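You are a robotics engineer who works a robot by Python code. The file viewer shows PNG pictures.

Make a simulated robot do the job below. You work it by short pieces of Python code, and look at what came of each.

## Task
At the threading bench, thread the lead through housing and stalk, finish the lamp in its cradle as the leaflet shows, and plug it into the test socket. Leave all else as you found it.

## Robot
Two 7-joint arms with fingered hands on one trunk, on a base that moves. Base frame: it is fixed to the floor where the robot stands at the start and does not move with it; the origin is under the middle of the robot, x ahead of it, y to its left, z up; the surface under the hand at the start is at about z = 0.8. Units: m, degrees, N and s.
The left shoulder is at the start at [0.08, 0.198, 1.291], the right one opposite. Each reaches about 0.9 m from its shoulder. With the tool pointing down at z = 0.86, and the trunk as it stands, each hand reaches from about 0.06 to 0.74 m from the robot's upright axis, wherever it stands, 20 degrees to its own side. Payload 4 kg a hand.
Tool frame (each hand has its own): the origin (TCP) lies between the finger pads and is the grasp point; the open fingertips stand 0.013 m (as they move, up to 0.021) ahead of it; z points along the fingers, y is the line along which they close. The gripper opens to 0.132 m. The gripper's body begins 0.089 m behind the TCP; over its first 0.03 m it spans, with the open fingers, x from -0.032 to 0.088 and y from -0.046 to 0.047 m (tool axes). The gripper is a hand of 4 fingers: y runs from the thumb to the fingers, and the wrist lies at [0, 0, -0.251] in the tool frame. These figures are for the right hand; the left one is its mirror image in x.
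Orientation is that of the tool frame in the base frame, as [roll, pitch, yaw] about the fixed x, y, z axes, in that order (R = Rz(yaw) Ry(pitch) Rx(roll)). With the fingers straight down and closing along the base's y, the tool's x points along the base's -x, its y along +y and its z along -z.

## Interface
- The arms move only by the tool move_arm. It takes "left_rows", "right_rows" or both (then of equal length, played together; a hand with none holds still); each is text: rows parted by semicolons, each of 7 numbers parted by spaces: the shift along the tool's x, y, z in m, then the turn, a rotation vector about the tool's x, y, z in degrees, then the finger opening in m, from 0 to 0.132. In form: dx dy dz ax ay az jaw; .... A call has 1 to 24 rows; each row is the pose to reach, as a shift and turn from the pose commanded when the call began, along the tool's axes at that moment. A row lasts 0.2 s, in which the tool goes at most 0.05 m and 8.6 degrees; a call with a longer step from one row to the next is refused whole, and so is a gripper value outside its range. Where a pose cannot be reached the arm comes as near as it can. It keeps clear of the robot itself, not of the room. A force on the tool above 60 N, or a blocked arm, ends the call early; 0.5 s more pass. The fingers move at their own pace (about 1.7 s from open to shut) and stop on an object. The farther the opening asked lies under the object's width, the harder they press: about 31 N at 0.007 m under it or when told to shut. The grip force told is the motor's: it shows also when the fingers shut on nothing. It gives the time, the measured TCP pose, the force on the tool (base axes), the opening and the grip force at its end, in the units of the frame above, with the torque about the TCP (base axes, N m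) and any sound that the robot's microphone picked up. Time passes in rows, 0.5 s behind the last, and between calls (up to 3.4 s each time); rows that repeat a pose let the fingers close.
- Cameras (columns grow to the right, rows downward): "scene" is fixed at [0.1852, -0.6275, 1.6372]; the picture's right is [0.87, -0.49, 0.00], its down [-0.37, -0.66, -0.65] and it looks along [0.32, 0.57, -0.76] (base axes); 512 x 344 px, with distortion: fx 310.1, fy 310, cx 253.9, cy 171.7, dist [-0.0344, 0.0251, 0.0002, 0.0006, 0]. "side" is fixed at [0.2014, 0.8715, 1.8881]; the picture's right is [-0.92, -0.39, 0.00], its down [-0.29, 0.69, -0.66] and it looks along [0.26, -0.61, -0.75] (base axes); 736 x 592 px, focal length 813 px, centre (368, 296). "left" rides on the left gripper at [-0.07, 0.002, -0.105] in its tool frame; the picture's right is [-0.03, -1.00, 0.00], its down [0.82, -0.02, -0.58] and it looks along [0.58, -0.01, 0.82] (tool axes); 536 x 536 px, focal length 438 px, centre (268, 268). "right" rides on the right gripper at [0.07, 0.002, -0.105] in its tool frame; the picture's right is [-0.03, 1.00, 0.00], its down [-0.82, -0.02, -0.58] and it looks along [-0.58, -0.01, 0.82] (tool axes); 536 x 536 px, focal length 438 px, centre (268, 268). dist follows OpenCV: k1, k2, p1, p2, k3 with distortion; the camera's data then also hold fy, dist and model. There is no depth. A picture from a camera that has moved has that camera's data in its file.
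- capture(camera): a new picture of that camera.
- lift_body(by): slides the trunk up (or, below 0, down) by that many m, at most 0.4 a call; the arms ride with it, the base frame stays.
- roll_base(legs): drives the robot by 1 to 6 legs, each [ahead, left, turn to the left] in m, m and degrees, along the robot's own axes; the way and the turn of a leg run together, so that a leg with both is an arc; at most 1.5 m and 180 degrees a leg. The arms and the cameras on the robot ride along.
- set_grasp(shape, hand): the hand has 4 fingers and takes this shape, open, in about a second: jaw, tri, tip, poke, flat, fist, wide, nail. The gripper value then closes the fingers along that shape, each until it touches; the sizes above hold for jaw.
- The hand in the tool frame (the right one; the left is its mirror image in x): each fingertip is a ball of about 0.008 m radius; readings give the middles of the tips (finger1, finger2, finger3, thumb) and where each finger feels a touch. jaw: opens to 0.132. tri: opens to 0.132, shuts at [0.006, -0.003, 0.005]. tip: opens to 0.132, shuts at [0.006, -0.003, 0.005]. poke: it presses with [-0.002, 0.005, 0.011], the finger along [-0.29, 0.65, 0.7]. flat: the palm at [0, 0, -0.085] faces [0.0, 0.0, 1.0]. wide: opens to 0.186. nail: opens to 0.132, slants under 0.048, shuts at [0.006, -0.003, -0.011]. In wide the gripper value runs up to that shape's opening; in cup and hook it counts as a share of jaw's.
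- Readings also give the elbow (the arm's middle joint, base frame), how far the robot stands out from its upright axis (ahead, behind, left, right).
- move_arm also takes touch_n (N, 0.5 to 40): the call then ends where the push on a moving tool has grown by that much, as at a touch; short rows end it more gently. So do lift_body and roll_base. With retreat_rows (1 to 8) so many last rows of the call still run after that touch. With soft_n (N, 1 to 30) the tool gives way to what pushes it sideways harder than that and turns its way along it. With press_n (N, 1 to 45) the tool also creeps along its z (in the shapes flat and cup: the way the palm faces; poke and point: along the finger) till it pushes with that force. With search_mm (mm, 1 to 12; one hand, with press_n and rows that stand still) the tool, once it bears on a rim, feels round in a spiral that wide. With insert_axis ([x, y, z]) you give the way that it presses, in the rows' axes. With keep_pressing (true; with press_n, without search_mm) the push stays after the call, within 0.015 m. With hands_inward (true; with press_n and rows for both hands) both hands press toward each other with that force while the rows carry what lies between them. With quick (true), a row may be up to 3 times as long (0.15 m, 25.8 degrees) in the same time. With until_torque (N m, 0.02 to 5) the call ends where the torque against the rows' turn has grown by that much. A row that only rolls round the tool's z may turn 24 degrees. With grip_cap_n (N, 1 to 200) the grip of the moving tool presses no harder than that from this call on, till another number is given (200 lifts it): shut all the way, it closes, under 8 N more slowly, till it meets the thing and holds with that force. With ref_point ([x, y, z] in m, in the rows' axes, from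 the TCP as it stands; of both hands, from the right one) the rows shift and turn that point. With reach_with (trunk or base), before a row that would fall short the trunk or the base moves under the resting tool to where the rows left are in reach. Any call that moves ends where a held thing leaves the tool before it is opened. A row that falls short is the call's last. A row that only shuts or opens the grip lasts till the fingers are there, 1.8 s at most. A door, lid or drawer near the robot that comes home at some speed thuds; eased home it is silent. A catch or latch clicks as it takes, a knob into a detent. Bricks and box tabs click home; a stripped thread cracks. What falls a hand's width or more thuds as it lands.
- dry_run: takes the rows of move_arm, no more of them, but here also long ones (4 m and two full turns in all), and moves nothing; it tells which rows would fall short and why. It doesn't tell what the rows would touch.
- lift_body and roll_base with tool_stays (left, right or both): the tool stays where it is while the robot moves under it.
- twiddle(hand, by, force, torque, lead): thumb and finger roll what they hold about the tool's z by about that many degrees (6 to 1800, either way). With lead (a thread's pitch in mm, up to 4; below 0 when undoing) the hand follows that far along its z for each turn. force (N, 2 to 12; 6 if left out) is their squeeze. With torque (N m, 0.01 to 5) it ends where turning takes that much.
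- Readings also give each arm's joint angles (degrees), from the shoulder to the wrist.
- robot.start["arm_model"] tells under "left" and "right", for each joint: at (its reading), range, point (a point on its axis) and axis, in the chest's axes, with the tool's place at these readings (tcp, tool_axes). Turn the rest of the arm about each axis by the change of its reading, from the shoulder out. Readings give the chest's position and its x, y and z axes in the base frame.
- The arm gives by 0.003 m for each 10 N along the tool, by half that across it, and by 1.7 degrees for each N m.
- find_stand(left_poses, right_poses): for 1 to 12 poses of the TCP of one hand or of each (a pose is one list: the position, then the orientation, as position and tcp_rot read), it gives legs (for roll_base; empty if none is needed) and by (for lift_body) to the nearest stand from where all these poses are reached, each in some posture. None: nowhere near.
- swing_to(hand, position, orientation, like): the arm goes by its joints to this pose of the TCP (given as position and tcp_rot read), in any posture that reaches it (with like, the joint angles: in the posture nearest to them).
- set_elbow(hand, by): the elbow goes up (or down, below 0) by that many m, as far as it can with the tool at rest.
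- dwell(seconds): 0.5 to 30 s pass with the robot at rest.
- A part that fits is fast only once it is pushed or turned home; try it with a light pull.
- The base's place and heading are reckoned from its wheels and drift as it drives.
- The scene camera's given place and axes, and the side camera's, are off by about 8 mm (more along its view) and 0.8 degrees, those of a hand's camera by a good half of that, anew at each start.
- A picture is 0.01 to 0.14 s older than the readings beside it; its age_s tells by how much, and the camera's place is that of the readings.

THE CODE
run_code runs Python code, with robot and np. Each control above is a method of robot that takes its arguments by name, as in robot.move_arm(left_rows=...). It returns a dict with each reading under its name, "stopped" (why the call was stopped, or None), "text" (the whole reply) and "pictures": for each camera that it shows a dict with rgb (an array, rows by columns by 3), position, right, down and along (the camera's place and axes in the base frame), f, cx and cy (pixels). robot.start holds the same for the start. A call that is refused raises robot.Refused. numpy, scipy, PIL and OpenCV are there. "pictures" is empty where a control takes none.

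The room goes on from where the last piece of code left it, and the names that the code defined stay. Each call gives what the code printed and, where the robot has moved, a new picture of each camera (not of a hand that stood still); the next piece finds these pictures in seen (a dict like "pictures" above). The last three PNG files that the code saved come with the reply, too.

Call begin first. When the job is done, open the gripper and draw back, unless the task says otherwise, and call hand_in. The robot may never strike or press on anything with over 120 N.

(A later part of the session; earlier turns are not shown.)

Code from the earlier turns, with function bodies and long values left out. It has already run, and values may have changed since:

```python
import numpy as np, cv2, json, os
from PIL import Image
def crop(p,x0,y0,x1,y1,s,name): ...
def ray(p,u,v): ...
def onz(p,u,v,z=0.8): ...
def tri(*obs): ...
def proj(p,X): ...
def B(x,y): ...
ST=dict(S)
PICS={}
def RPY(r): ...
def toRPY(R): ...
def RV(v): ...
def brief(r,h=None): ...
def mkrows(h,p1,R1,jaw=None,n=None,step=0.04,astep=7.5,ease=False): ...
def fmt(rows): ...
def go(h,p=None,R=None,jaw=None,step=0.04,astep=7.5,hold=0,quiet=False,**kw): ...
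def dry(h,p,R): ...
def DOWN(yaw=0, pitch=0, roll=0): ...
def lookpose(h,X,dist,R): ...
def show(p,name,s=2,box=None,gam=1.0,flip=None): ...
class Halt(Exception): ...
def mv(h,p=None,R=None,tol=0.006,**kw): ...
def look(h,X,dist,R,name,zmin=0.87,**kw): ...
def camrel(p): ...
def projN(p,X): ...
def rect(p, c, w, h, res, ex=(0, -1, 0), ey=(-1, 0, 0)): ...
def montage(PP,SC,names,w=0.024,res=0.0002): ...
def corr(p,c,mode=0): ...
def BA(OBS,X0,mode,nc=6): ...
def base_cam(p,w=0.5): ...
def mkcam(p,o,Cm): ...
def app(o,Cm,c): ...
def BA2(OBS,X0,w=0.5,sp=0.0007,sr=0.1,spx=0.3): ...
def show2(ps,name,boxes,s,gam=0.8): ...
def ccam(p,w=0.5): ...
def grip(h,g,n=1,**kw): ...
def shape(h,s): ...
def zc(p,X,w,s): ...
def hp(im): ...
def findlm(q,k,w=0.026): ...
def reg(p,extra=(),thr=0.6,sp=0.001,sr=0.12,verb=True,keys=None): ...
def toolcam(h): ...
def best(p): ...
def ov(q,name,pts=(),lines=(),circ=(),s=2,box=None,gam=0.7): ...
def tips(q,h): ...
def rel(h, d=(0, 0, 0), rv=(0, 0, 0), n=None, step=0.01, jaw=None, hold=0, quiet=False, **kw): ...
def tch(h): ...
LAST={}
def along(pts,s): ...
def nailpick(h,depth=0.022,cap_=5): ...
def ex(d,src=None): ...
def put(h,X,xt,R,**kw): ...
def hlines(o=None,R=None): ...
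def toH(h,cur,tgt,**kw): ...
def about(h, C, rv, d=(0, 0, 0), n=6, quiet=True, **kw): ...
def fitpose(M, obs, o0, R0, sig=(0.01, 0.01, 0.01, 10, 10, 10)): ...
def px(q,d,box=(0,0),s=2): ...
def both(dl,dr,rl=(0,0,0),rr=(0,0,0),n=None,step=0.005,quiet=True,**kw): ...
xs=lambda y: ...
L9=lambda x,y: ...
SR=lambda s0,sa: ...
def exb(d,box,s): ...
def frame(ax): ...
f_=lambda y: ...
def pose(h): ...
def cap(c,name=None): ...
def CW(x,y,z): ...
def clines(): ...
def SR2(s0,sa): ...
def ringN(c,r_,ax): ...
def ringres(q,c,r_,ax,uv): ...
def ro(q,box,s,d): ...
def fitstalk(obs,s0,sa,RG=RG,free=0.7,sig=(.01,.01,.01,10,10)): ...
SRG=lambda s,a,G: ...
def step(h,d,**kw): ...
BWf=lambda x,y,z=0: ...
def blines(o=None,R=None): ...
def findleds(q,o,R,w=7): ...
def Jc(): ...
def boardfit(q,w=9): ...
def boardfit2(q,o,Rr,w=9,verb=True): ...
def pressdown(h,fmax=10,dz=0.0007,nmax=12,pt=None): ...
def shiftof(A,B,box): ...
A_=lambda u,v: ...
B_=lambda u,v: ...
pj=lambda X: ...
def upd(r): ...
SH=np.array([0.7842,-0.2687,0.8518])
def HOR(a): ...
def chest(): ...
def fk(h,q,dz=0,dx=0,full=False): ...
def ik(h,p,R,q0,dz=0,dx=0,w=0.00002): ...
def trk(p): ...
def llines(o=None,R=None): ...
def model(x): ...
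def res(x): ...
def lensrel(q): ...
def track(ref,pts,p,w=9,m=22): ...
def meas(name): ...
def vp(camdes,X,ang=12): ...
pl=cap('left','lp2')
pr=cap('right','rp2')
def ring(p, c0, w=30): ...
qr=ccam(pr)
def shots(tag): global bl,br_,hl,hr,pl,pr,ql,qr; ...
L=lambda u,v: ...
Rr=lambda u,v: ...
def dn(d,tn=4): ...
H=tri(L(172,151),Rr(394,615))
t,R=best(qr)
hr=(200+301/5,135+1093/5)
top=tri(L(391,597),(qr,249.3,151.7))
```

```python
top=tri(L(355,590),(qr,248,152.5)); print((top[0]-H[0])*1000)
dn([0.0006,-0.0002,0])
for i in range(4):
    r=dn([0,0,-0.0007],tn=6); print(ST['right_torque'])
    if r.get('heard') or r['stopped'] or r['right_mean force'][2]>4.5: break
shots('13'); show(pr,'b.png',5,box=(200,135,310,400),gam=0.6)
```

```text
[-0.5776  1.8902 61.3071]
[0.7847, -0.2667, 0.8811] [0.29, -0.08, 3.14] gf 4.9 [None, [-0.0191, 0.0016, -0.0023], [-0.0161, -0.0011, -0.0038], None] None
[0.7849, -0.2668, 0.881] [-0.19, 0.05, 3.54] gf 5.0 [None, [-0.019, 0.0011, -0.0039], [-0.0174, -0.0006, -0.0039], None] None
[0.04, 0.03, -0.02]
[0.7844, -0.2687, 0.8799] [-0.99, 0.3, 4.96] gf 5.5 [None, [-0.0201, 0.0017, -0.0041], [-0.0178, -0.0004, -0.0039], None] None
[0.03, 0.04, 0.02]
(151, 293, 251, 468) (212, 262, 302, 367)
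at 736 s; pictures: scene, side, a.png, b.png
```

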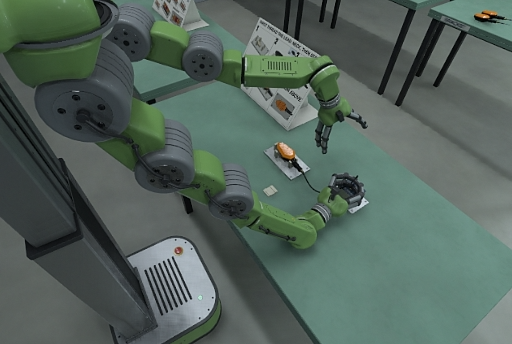

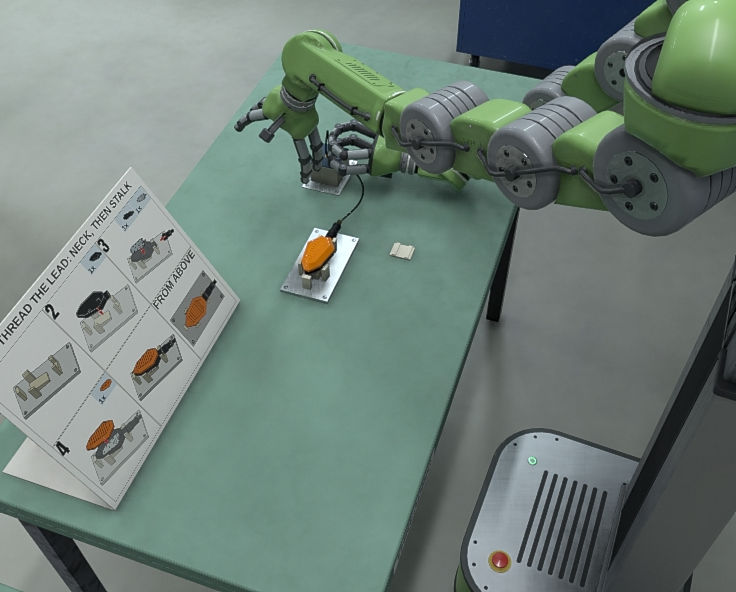

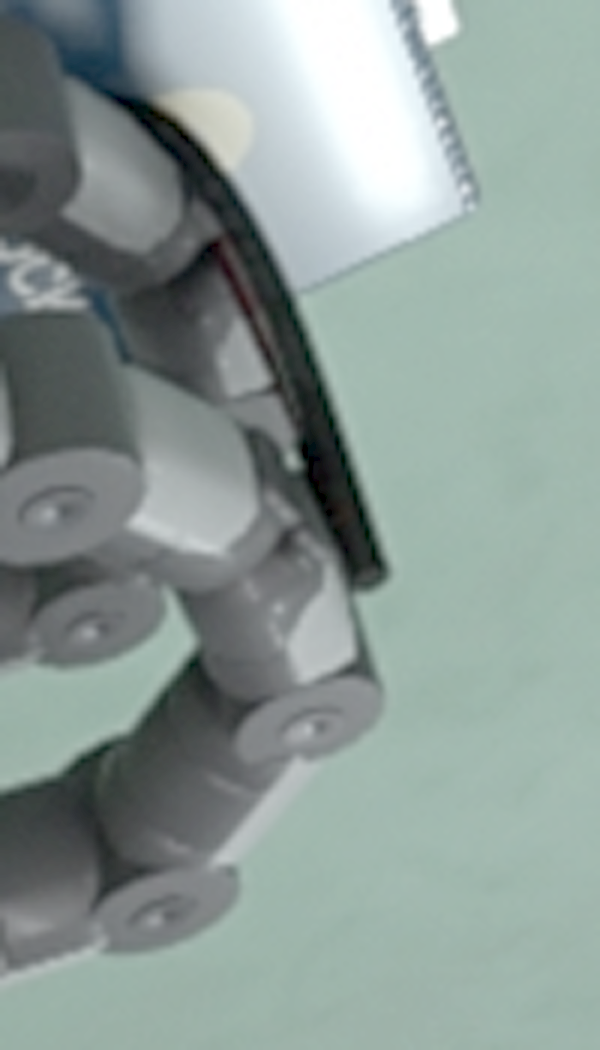

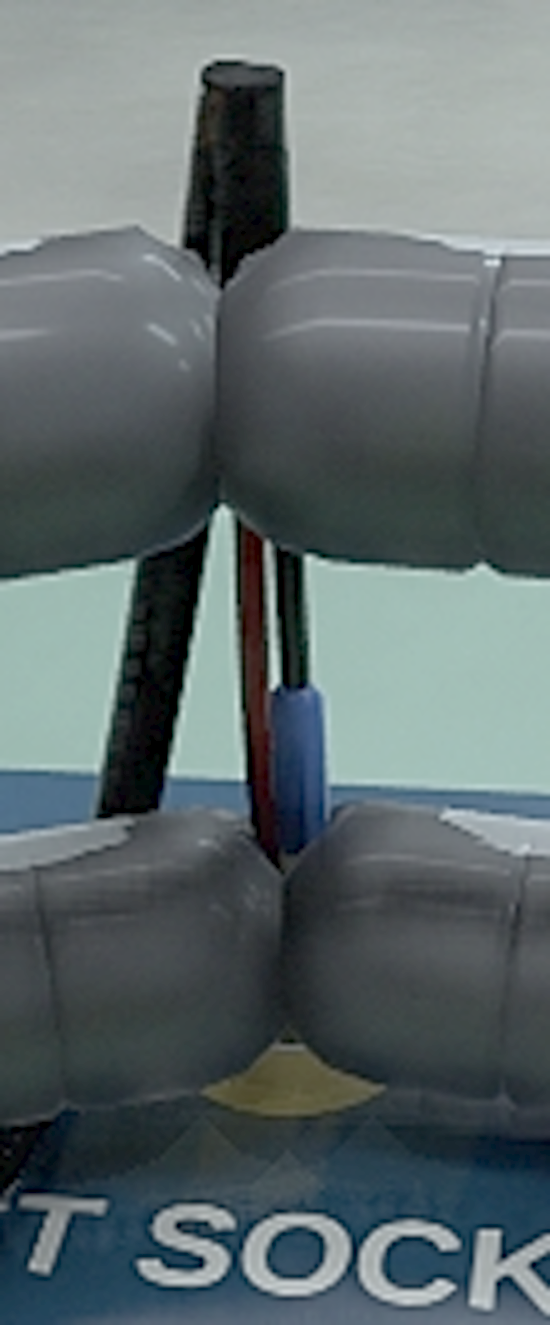

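```python
top=tri(L(372,578),(qr,248.7,150.0)); print((top[0]-H[0])*1000)
ref=pl
r=dn([0,0,-0.0007],tn=6); print(ST['right_torque'])
shots('14'); show(pr,'b.png',5,box=(200,135,310,400),gam=0.6)
print(track(ref,{'top':(151+372/6,293+575/6),'box':(151+472/6,293+208/6)},pl,w=5,m=5), (151+372/6,293+575/6),(151+472/6,293+208/6))
```

```text
[ 1.1627  0.2296 60.047 ]
[0.7849, -0.2685, 0.8794] [-2.68, -0.93, 7.71] gf 5.0 [None, [-0.019, 0.0022, -0.0036], [-0.0177, -0.0011, -0.0039], None] None
[0.0, 0.13, 0.01]
(151, 291, 251, 466) (212, 261, 302, 366)
{'top': array([215.25  , 386.5833]), 'box': array([229.9167, 326.1667])} (213.0, 388.8333333333333) (229.66666666666669, 327.6666666666667)
at 737 s; pictures: scene, side, a.png, b.png
```

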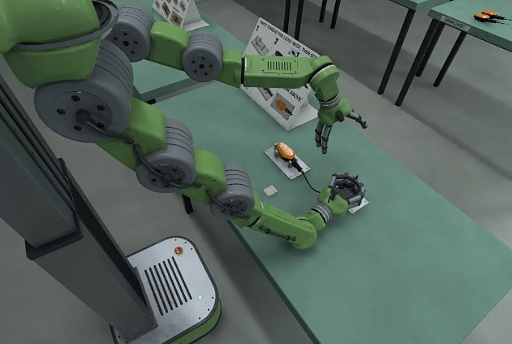

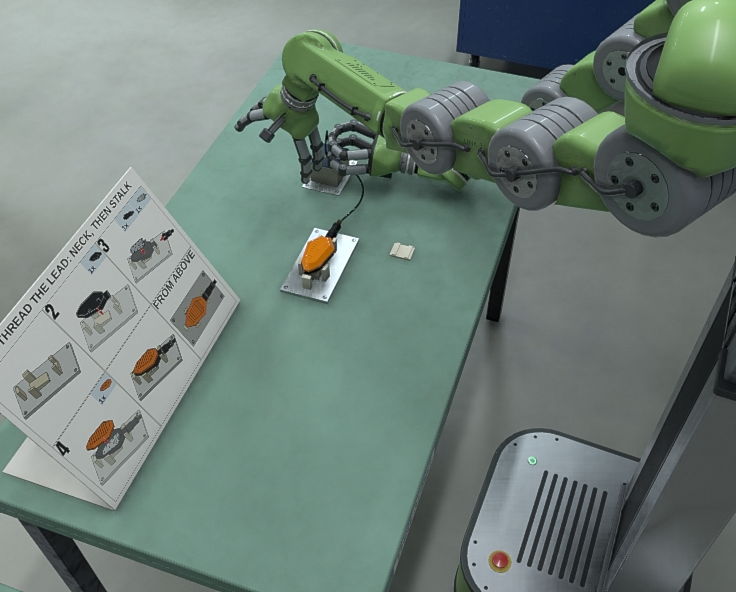

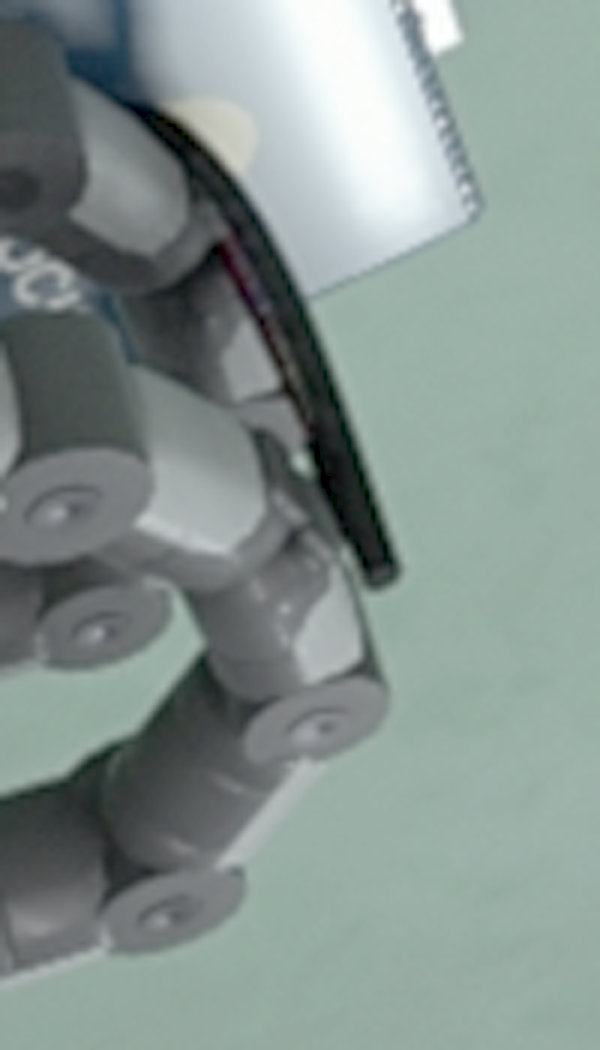

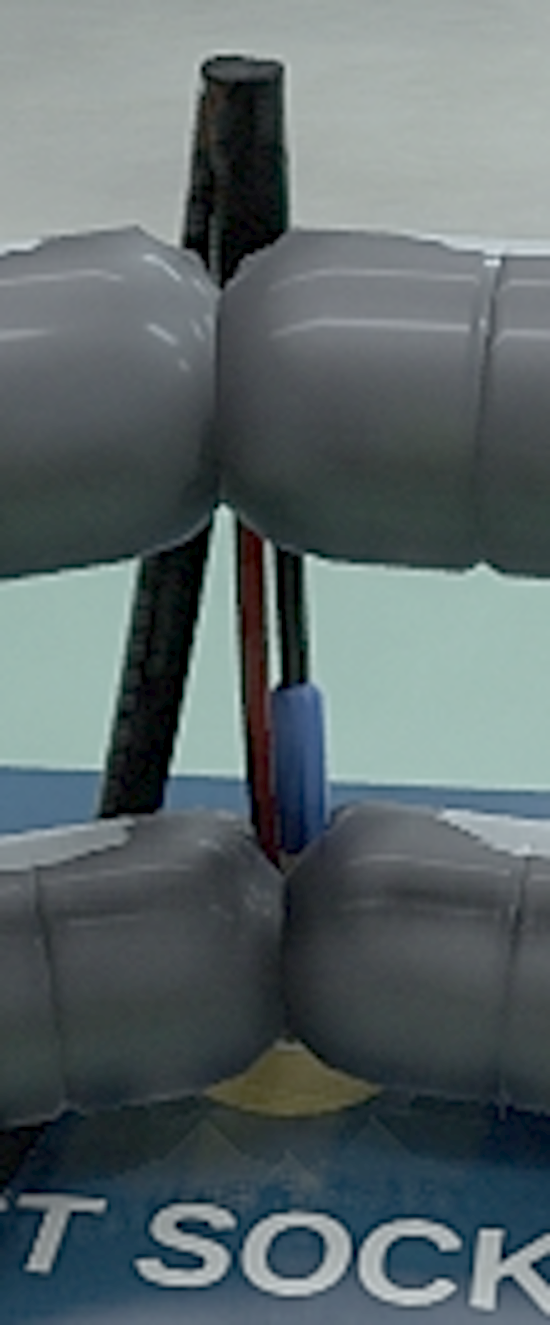

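```python
dn([-0.0005,0,0.0012]); 
r=dn([0,0,0.0007])
r=grip('right',0.012,n=3); brief(r,'right')
t0,R0=pose('right')
r=rel('right',-0.008*R0[:,2]+[0,0,0.004],n=4,hold=2,touch_n=4)
shots('15'); show(pr,'b.png',5,box=(200,135,310,400),gam=0.6)
```

```text
[0.7846, -0.2686, 0.8794] [-0.06, -1.01, 3.95] gf 5.1 [None, [-0.02, 0.0017, -0.0036], [-0.0189, -0.0011, -0.0042], None] None
[0.7844, -0.2685, 0.8795] [1.12, -1.05, 2.74] gf 5.4 [None, [-0.0204, 0.0017, -0.0048], [-0.0193, -0.0009, -0.0037], None] None
right p [0.785, -0.2684, 0.8788] r [-12.4, -84.9, -155.6] F [0.0, -2.5, 4.3] T [0.02, 0.07, 0.03] gap 0.012 gf 0.1 j [19.1, 24.3, 3.3, 19.8, 159.3, -64.7, -44.2]
  t 740.8 stopped None {'left_mean force': [0.13, -0.03, 0.06], 'right_mean force': [0.82, -1.37, 3.4], "right joints allow a turn about the tool's z of": [210.0, -120.0], 'stops so far': 2}
right p [0.7763, -0.2675, 0.8829] r [-12.2, -84.9, -155.9] F [0.3, 0.2, -0.7] T [0.02, 0.0, -0.02] gap 0.0115 gf 0.0 j [19.6, 16.8, 8.8, 26.4, 155.5, -60.8, -41.5]
  t 742.2 stopped None {'left_mean force': [-0.07, -0.14, 0.32], 'right_mean force': [-0.3, -0.25, 0.61], "right joints allow a turn about the tool's z of": [210.0, -130.0], 'stops so far': 2}
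(151, 293, 251, 468) (221, 252, 311, 357)
at 742 s; pictures: scene, right, side, a.png, b.png
```

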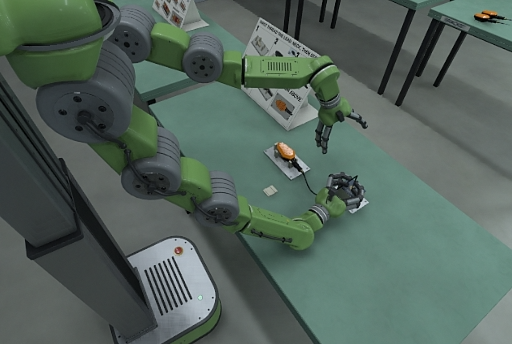

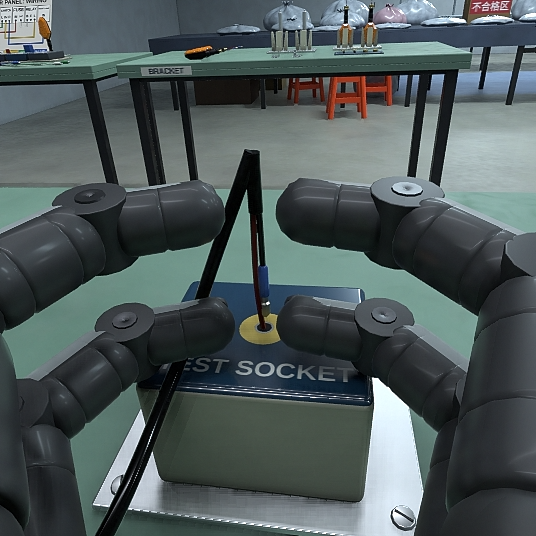

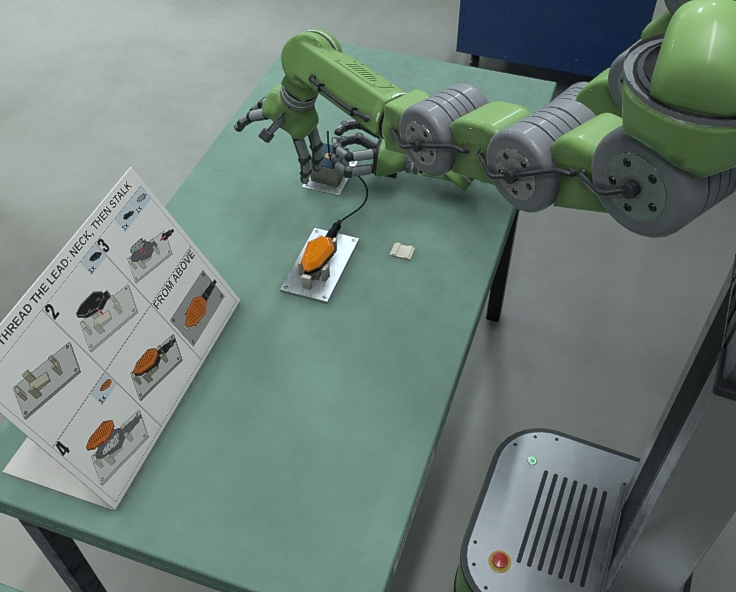

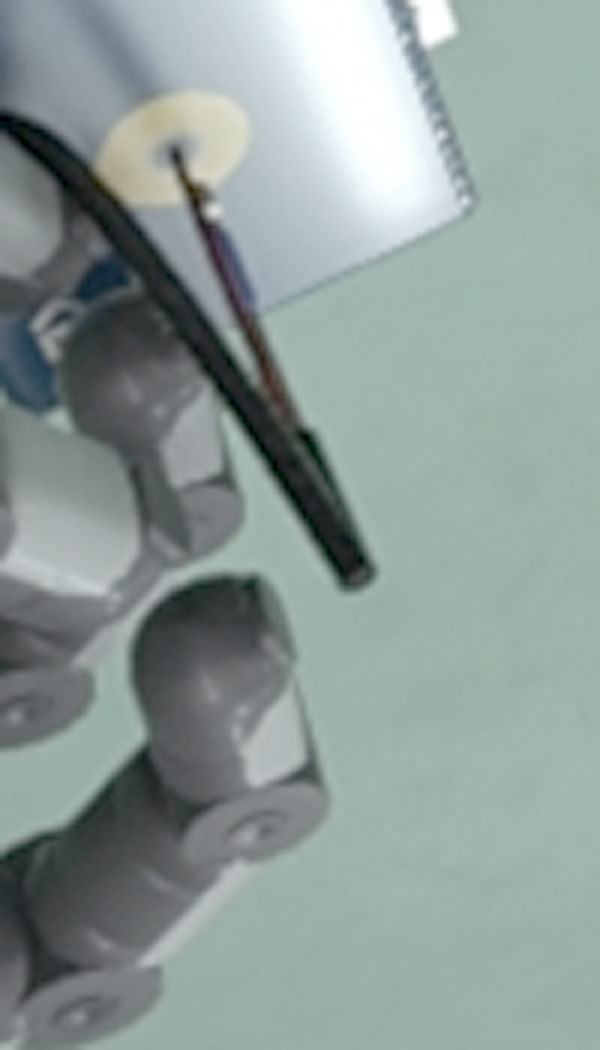

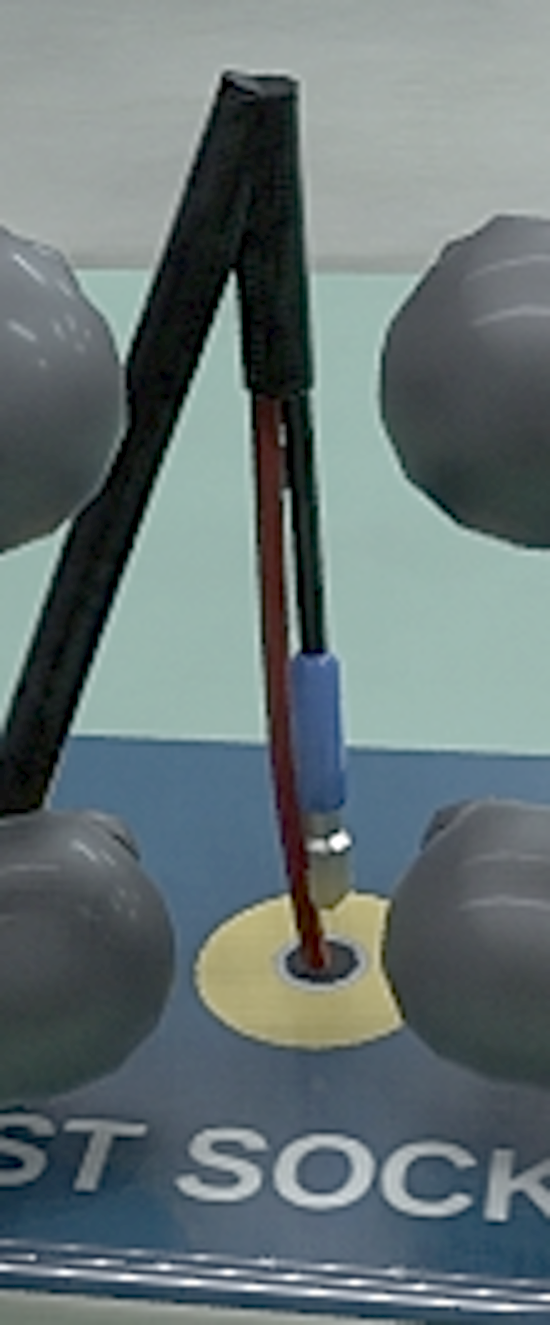

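```python
top=tri(L(356,578),(qr,252.2,152.2)); H=tri(L(172,149),(qr,200+321/5,135+963/5)); print(top,H,(top[0]-H[0])*1000)
t,R=best(qr); t0,R0=pose('right'); TOPW=top[0]+(t0-t); print(TOPW, R.T@(top[0]-t))
tc=toolcam('right')
for uv in [(358,313),(152,317),(365,188),(119,196)]:
    o,dd=ray(tc,*uv); xx=-0.018+0.0115 if uv[1]>250 else 0.018+0.0115
    print(uv,o+dd*(xx-o[0])/dd[0])
rel('right',-0.006*R0[:,2]+[0,0,0.006],n=2,quiet=True)
rel('right',[0,0,0.056],step=0.01,quiet=True)
r=grip('right',0.0,n=3); brief(r,'right'); tch('right')
pl=cap('left'); pr=cap('right')
show(pl,'a.png',4,box=(90,280,290,536),gam=0.55,flip=None)
```

```text
(array([ 0.7832, -0.2679,  0.9102]), [0.62, 0.62]) (array([ 0.7829, -0.2683,  0.851 ]), [0.24, 0.24]) [ 0.2994  0.4803 59.23  ]
[ 0.7834 -0.2671  0.9107] [ 0.0272 -0.      0.0078]
(358, 313) [-0.0065  0.0265 -0.0204]
(152, 317) [-0.0065 -0.0271 -0.0205]
(365, 188) [ 0.0295  0.0242 -0.0222]
(119, 196) [ 0.0295 -0.027  -0.0237]
right p [0.7703, -0.2706, 0.9439] r [-11.8, -84.8, -156.1] F [-0.1, -0.5, 0.3] T [-0.01, 0.0, 0.0] gap 0.0 gf 5.3 j [20.1, -1.5, 25.0, 45.0, 139.4, -47.7, -28.3]
  t 746.6 stopped None {'left_mean force': [-0.28, -0.14, 0.02], 'right_mean force': [0.19, -0.12, -0.25], "right joints allow a turn about the tool's z of": [210.0, -140.0], 'stops so far': 2}
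  tips [[0.0174, 0.0056, -0.0113], [-0.0172, 0.0049, -0.0112], [-0.018, -0.0065, -0.011], [0.0188, -0.0068, -0.0111]] touch None
at 747 s; pictures: scene, right, side, a.png
```

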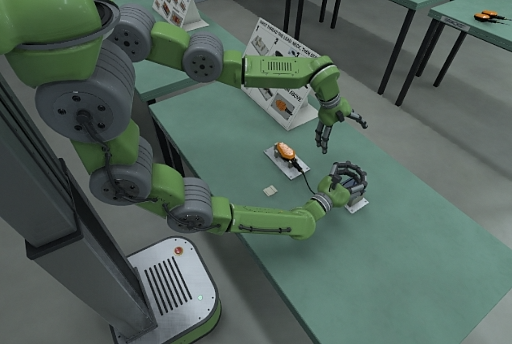

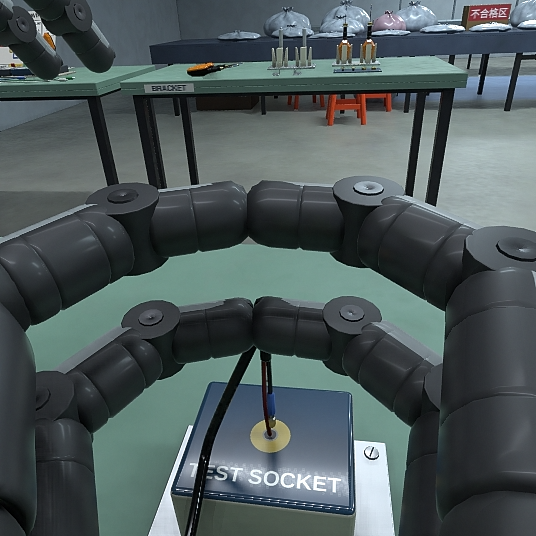

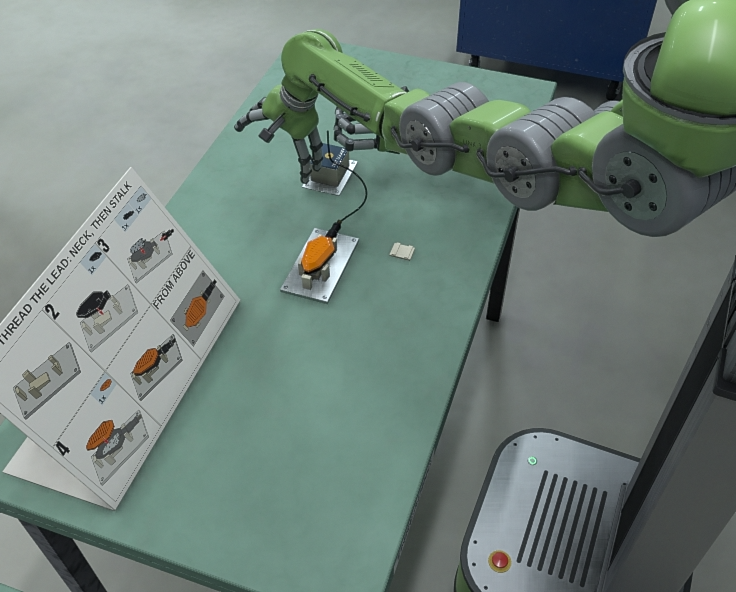

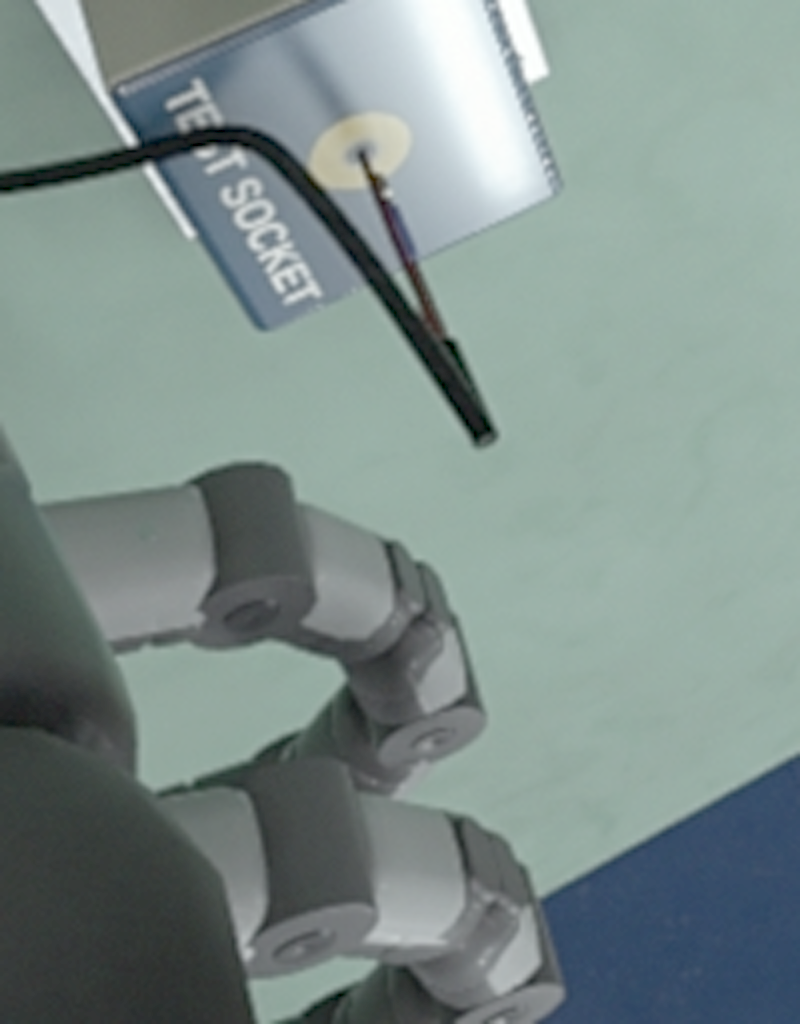

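```python
CP=np.array([-0.018,0.0125,-0.0143]); t0,R0=pose('right')
tg=TOPW+[0,0,0.0085+0.006]
p1=tg-R0@CP; print(p1,t0)
mv('right',np.r_[p1[:2],max(p1[2],t0[2])],R0,step=0.008); mv('right',p1,R0,step=0.004)
brief(LAST,'right')
pl=cap('left','lq1'); pr=cap('right','rq1'); ql=ccam(pl); qr=ccam(pr)
t,R=best(qr); A=t+R@np.array([-0.018,0.0055,-0.0112]); B=t+R@np.array([-0.018,0.0265,-0.0204]); C=t+R@CP
ov(ql,'a.png',pts=[C,top[0]],lines=[[A,B],[H[0],H[0]+[0,0,0.08]]],circ=[(A,0.0085)],s=5,box=(140,290,290,480),gam=0.55)
ov(qr,'b.png',pts=[C,top[0]],lines=[[A,B],[H[0],H[0]+[0,0,0.08]]],circ=[(A,0.0085)],s=5,box=(200,270,380,450),gam=0.55)
```

```text
[ 0.7932 -0.2526  0.9446] [ 0.772  -0.2709  0.9439]
right p [0.7915, -0.2502, 0.9444] r [-11.8, -84.8, -156.1] F [0.6, -0.2, 0.6] T [0.02, 0.02, -0.03] gap 0.0 gf 5.4 j [16.3, 2.8, 22.2, 43.0, 143.2, -44.7, -33.3]
  t 748.6 stopped None {"right joints allow a turn about the tool's z of": [210.0, -140.0], 'stops so far': 2}
at 749 s; pictures: scene, right, side, a.png, b.png
```

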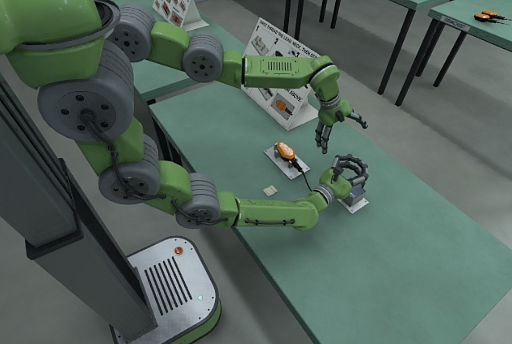

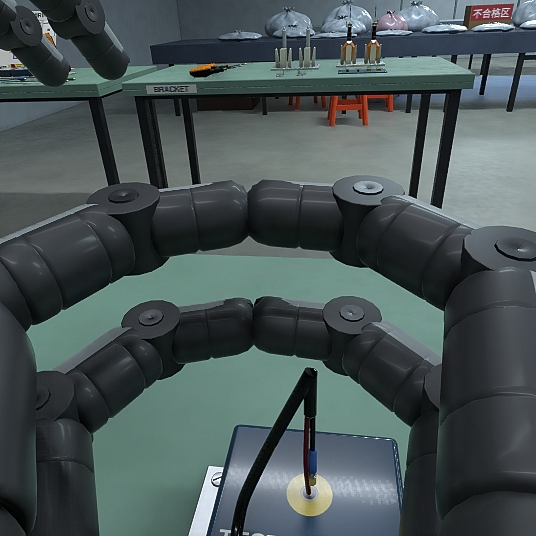

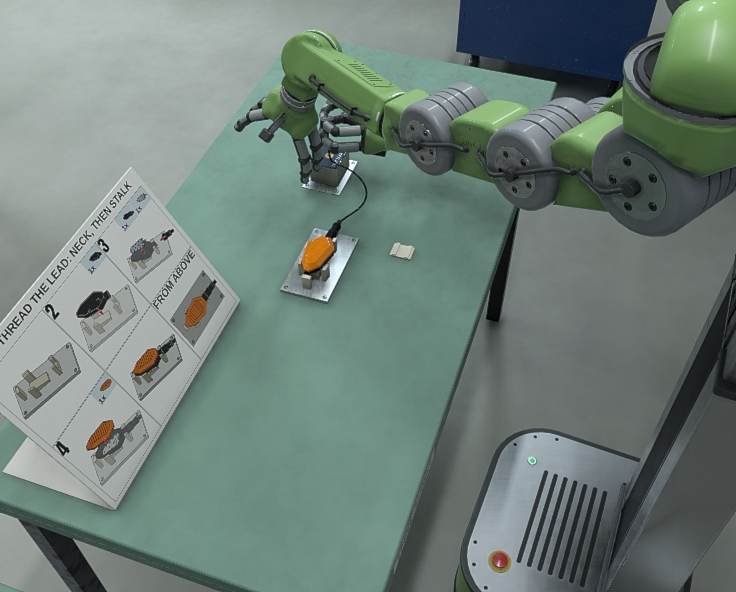

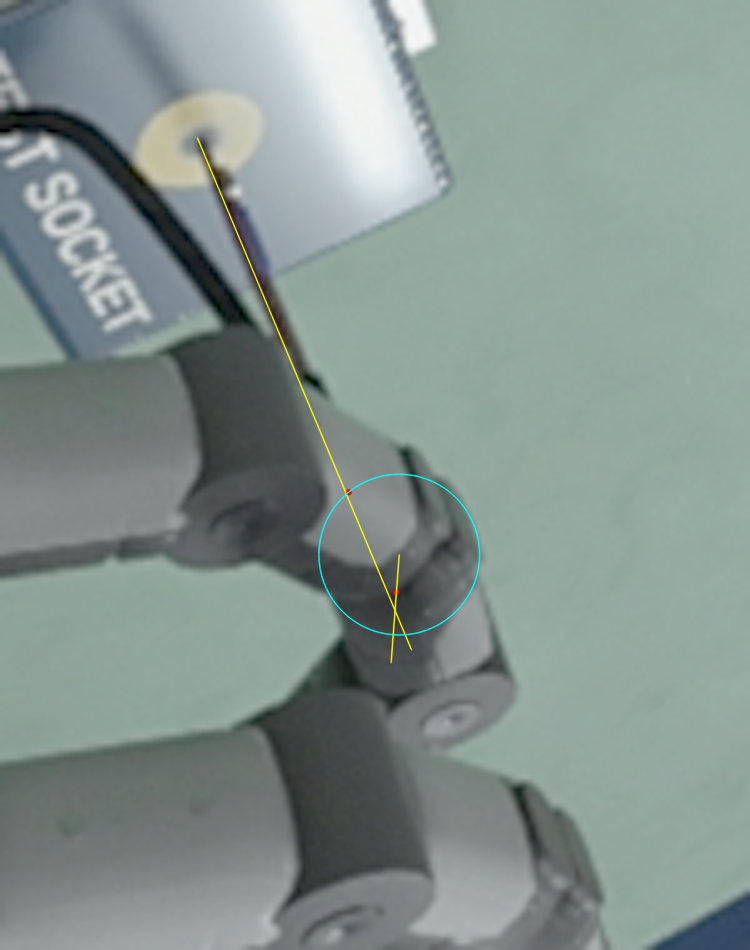

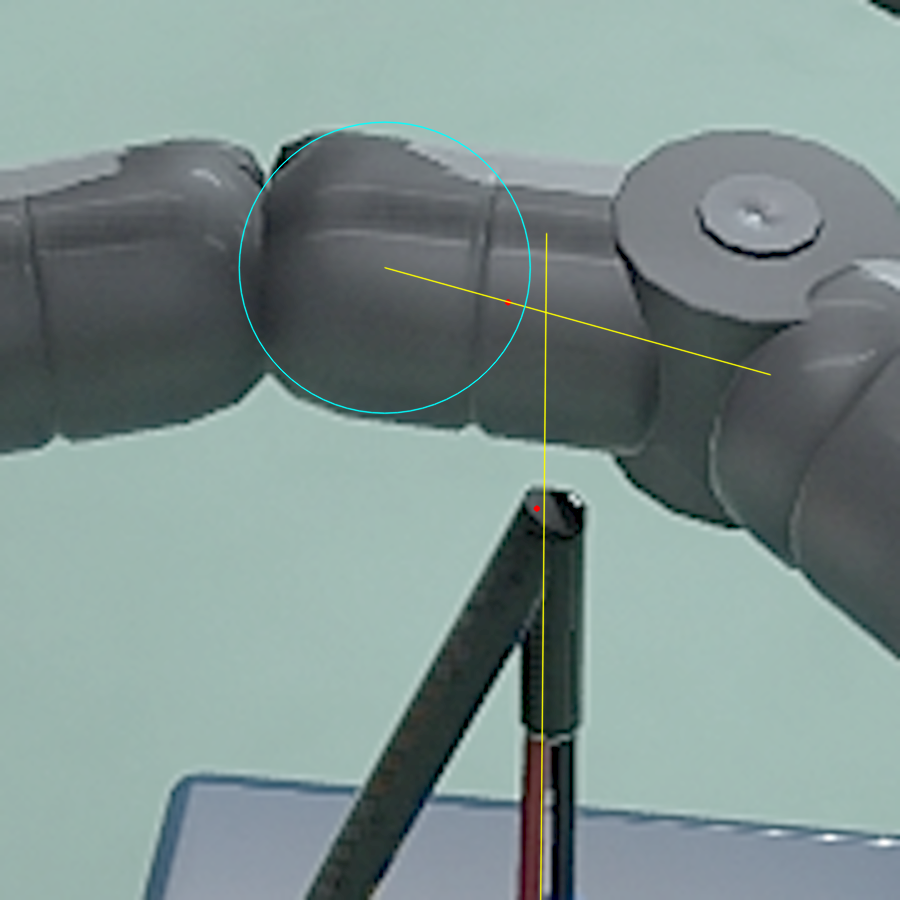

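```python
dn([0.0002,-0.003,-0.002])
for i in range(9):
    r=dn([0,0,-0.001],tn=6)
    if r.get('heard') or r['stopped'] or r['right_mean force'][2]>3.5: break
pl=cap('left','lq2'); pr=cap('right','rq2'); ql=ccam(pl); qr=ccam(pr)
show(pl,'a.png',5,box=(140,290,290,480),gam=0.55); show(pr,'b.png',4,box=(200,280,400,520),gam=0.55)
```

```text
[0.7922, -0.2541, 0.9423] [0.02, 0.14, 0.0] gf 4.8 None None
[0.7936, -0.2548, 0.9427] [-0.13, -0.09, -0.61] gf 4.7 None None
[0.7932, -0.2544, 0.9405] [-0.11, -0.22, 0.3] gf 5.0 None None
[0.7925, -0.2546, 0.939] [-0.14, 0.3, 0.0] gf 4.9 None None
[0.7932, -0.2545, 0.9381] [-0.13, 0.28, 0.86] gf 5.0 None None
[0.7929, -0.2542, 0.9384] [-0.46, 0.3, 1.1] gf 5.2 None None
[0.7929, -0.2542, 0.9383] [0.36, 0.32, 0.93] gf 5.1 None None
[0.7937, -0.2546, 0.9352] [-0.17, -0.08, 2.39] gf 5.4 None None
[0.7924, -0.2535, 0.936] [0.17, 0.29, 3.51] gf 4.8 None None
at 759 s; pictures: scene, right, side, a.png, b.png
```

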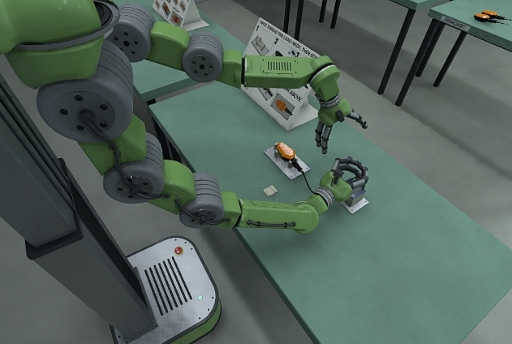

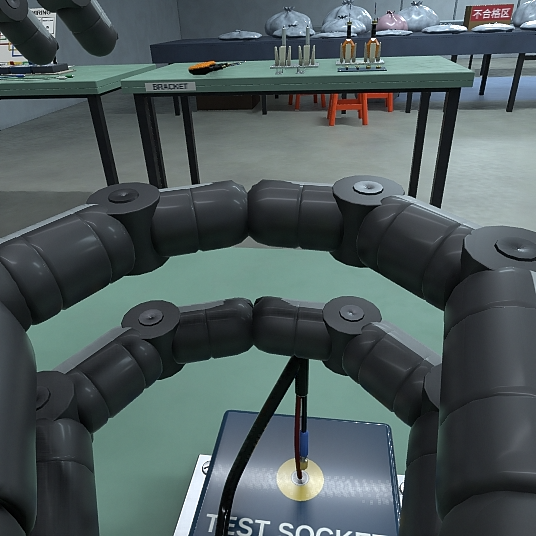

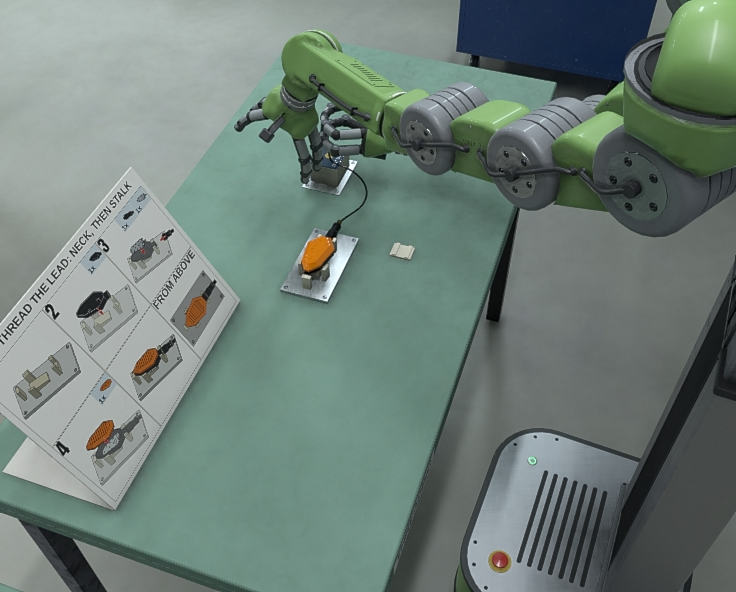

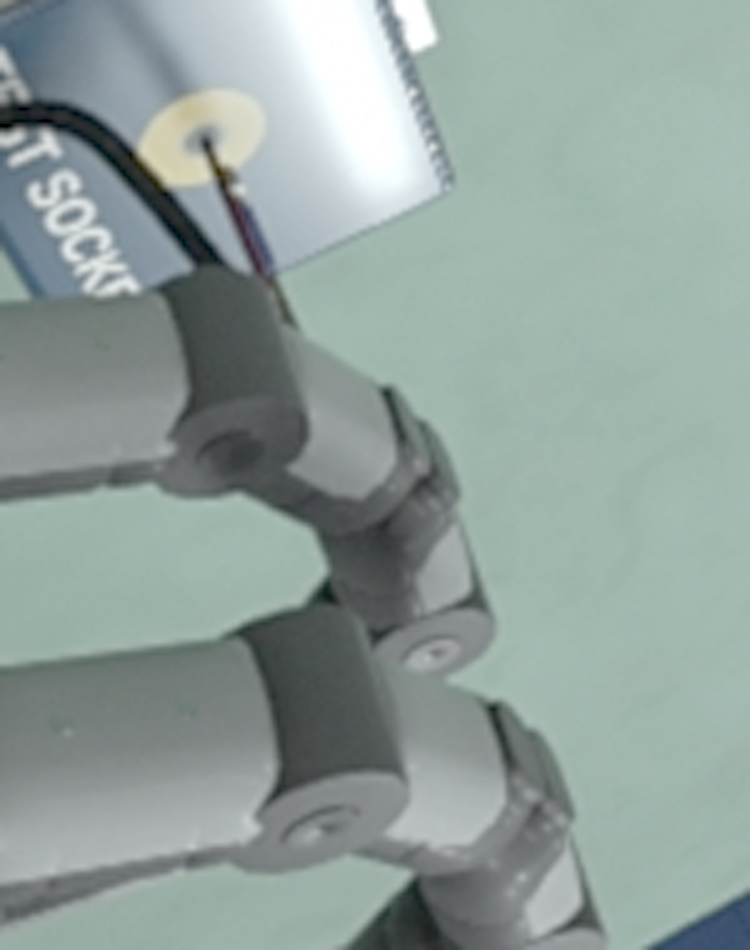

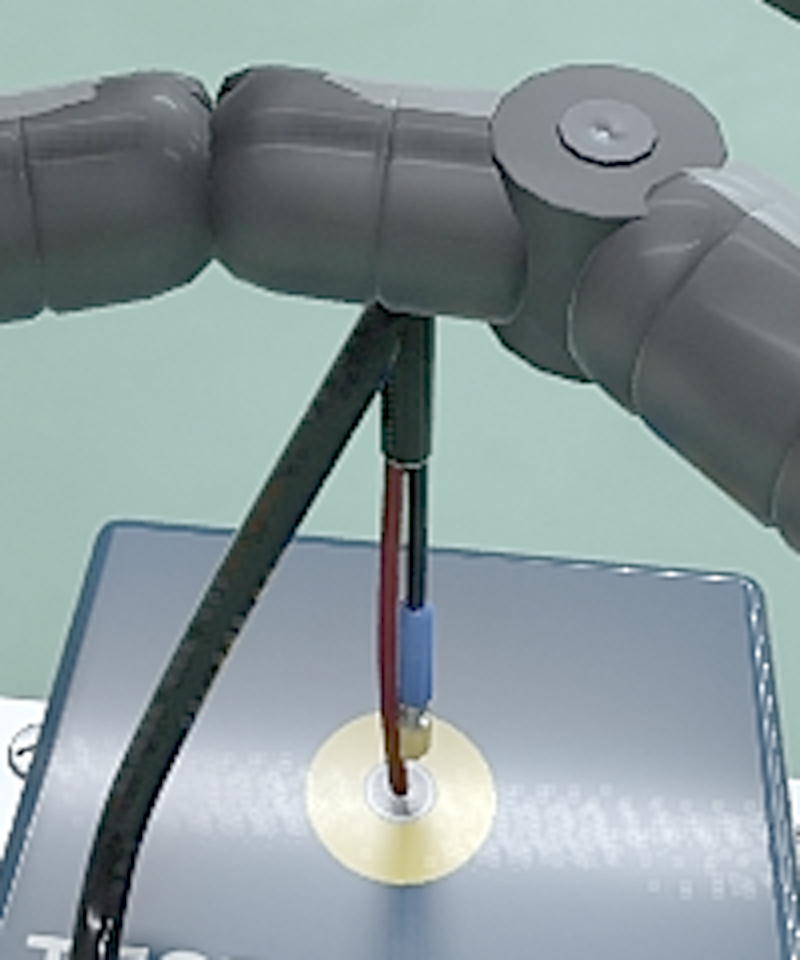

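```python
for i in range(8):
    r=dn([0,0,-0.0008],tn=8)
    if r.get('heard') or r['stopped'] or r['right_mean force'][2]>8.5: break
pl=cap('left','lq3'); pr=cap('right','rq3'); ql=ccam(pl); qr=ccam(pr)
ims=[]
for k in ['lq1','lq2','lq3']:
    p=PICS[k]; c,_=ring(p,proj(ccam(p),SH),22)
    M=np.array([[8,0,-8*(c[0]-20)+3.5],[0,8,-8*(c[1]-15)+3.5]]); im=cv2.warpAffine(p['rgb'],M,(400,480),flags=cv2.INTER_CUBIC); ims.append(im); print(c)
Image.fromarray(np.hstack(ims)).save('a.png'); show(pr,'b.png',4,box=(200,280,400,520),gam=0.55)
```

```text
[0.7924, -0.2535, 0.936] [0.21, -0.08, 3.62] gf 4.6 None None
[0.7932, -0.2528, 0.9349] [0.09, -0.43, 4.66] gf 4.9 None None
[0.7938, -0.2539, 0.9342] [-0.09, -0.14, 5.7] gf 4.8 None None
[0.7936, -0.2549, 0.9341] [-0.06, 0.26, 6.37] gf 5.4 None None
[0.7936, -0.2549, 0.9341] [-0.12, -0.33, 6.81] gf 5.8 None None
[0.7937, -0.255, 0.9339] [-0.09, 0.31, 6.95] gf 4.9 None None
[0.7935, -0.2533, 0.9312] [-0.04, 0.01, 4.98] gf 5.0 None None
[0.7935, -0.2533, 0.9312] [-0.42, 0.17, 4.79] gf 5.0 None None
[179.2112 318.2096]
[179.7334 317.8255]
[181.0034 316.8195]
at 769 s; pictures: scene, right, side, a.png, b.png
```

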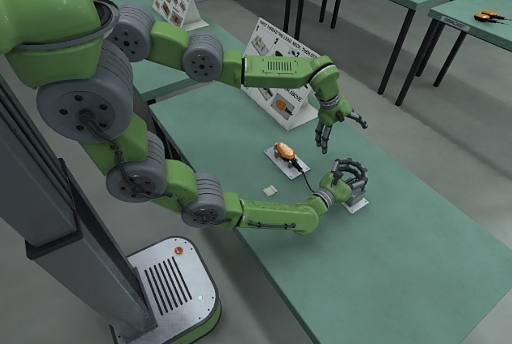

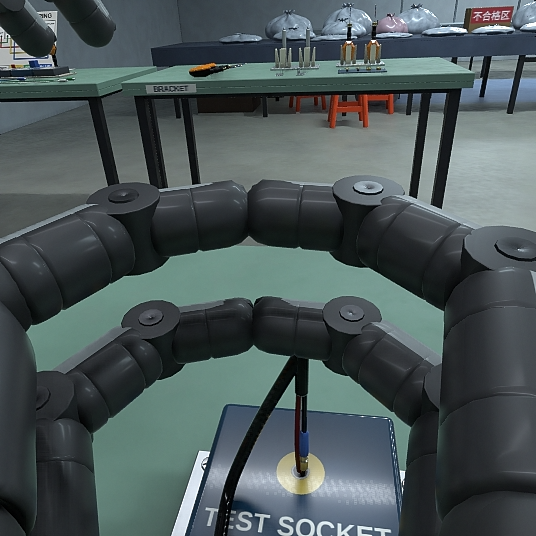

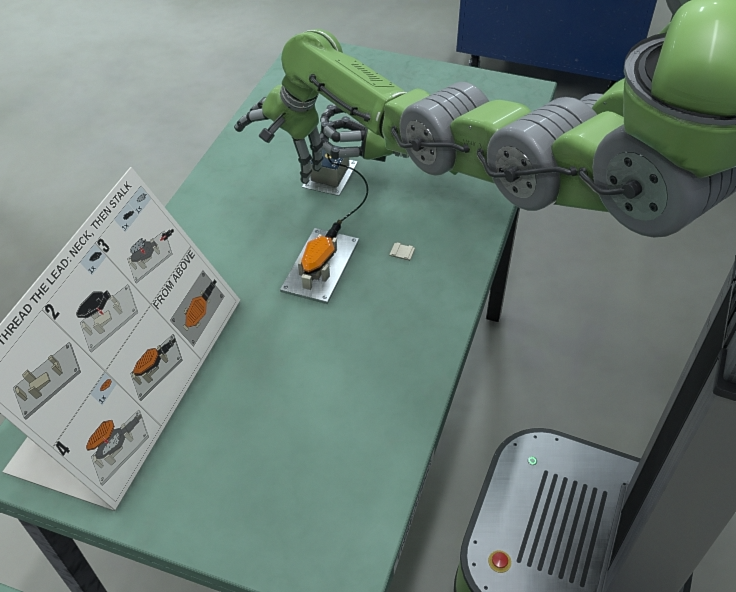

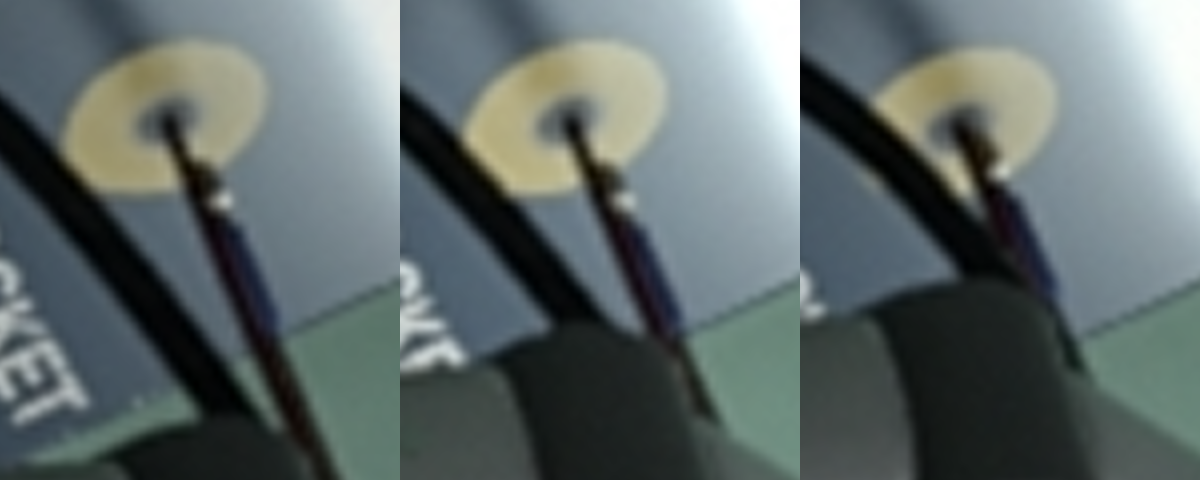

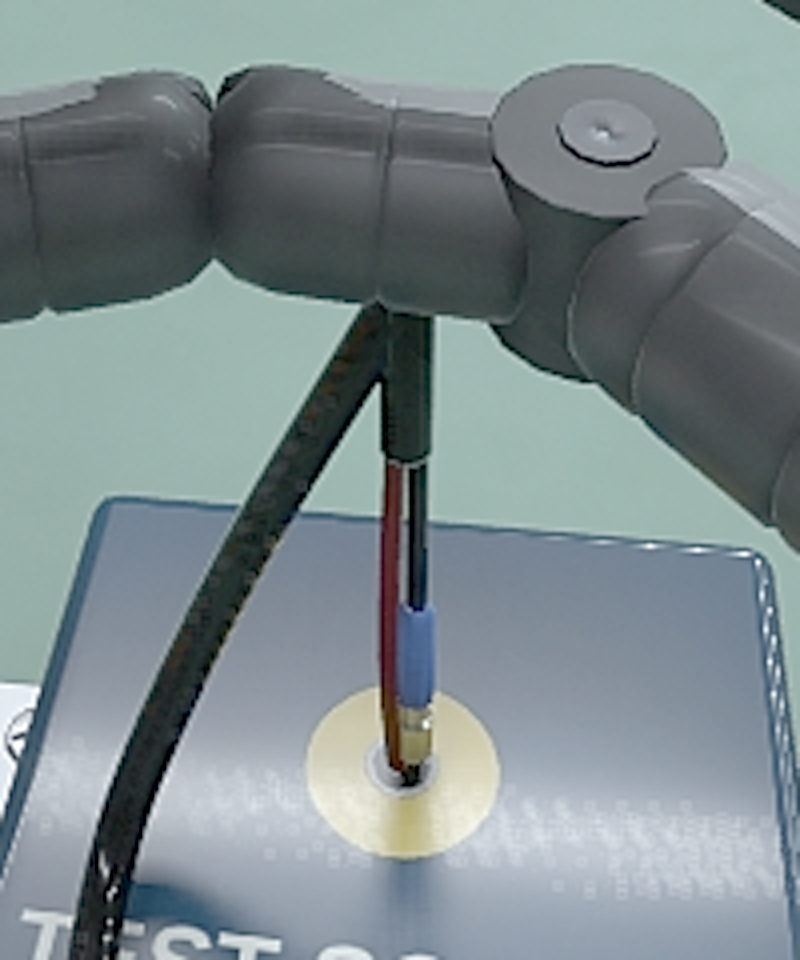

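```python
def strip(keys):
    ims=[]
    for k in keys:
        p=PICS[k]; c=proj(ccam(p),SH)
        M=np.array([[8,0,-8*(c[0]-20)+3.5],[0,8,-8*(c[1]-15)+3.5]]); ims.append(cv2.warpAffine(p['rgb'],M,(400,480),flags=cv2.INTER_CUBIC))
    Image.fromarray(np.hstack(ims)).save('a.png')
for i in range(8):
    r=dn([0,0,-0.001],tn=8)
    if r.get('heard') or r['stopped'] or r['right_mean force'][2]>11: break
pl=cap('left','lq4'); pr=cap('right','rq4')
strip(['lq2','lq3','lq4']); show(pr,'b.png',4,box=(200,280,400,520),gam=0.55)
```

```text
[0.7919, -0.2542, 0.9293] [-0.21, 0.46, 5.21] gf 5.2 None None
[0.7937, -0.2542, 0.9274] [-0.11, -0.23, 5.43] gf 4.8 None None
[0.7928, -0.2543, 0.9276] [0.17, -0.27, 5.71] gf 4.6 None None
[0.7928, -0.2543, 0.9276] [0.31, 0.14, 5.27] gf 5.1 None None
[0.7947, -0.2541, 0.9262] [-0.63, -0.89, 6.06] gf 5.1 None None
[0.7926, -0.254, 0.9243] [-0.96, -0.1, 6.0] gf 4.8 None None
[0.793, -0.2548, 0.9244] [-0.44, -0.32, 5.57] gf 5.0 None None
** HEARD snap 778.7
[0.7925, -0.2528, 0.9214] [-0.06, -0.63, 6.2] gf 5.3 None None
at 779 s; pictures: scene, right, side, a.png, b.png
```

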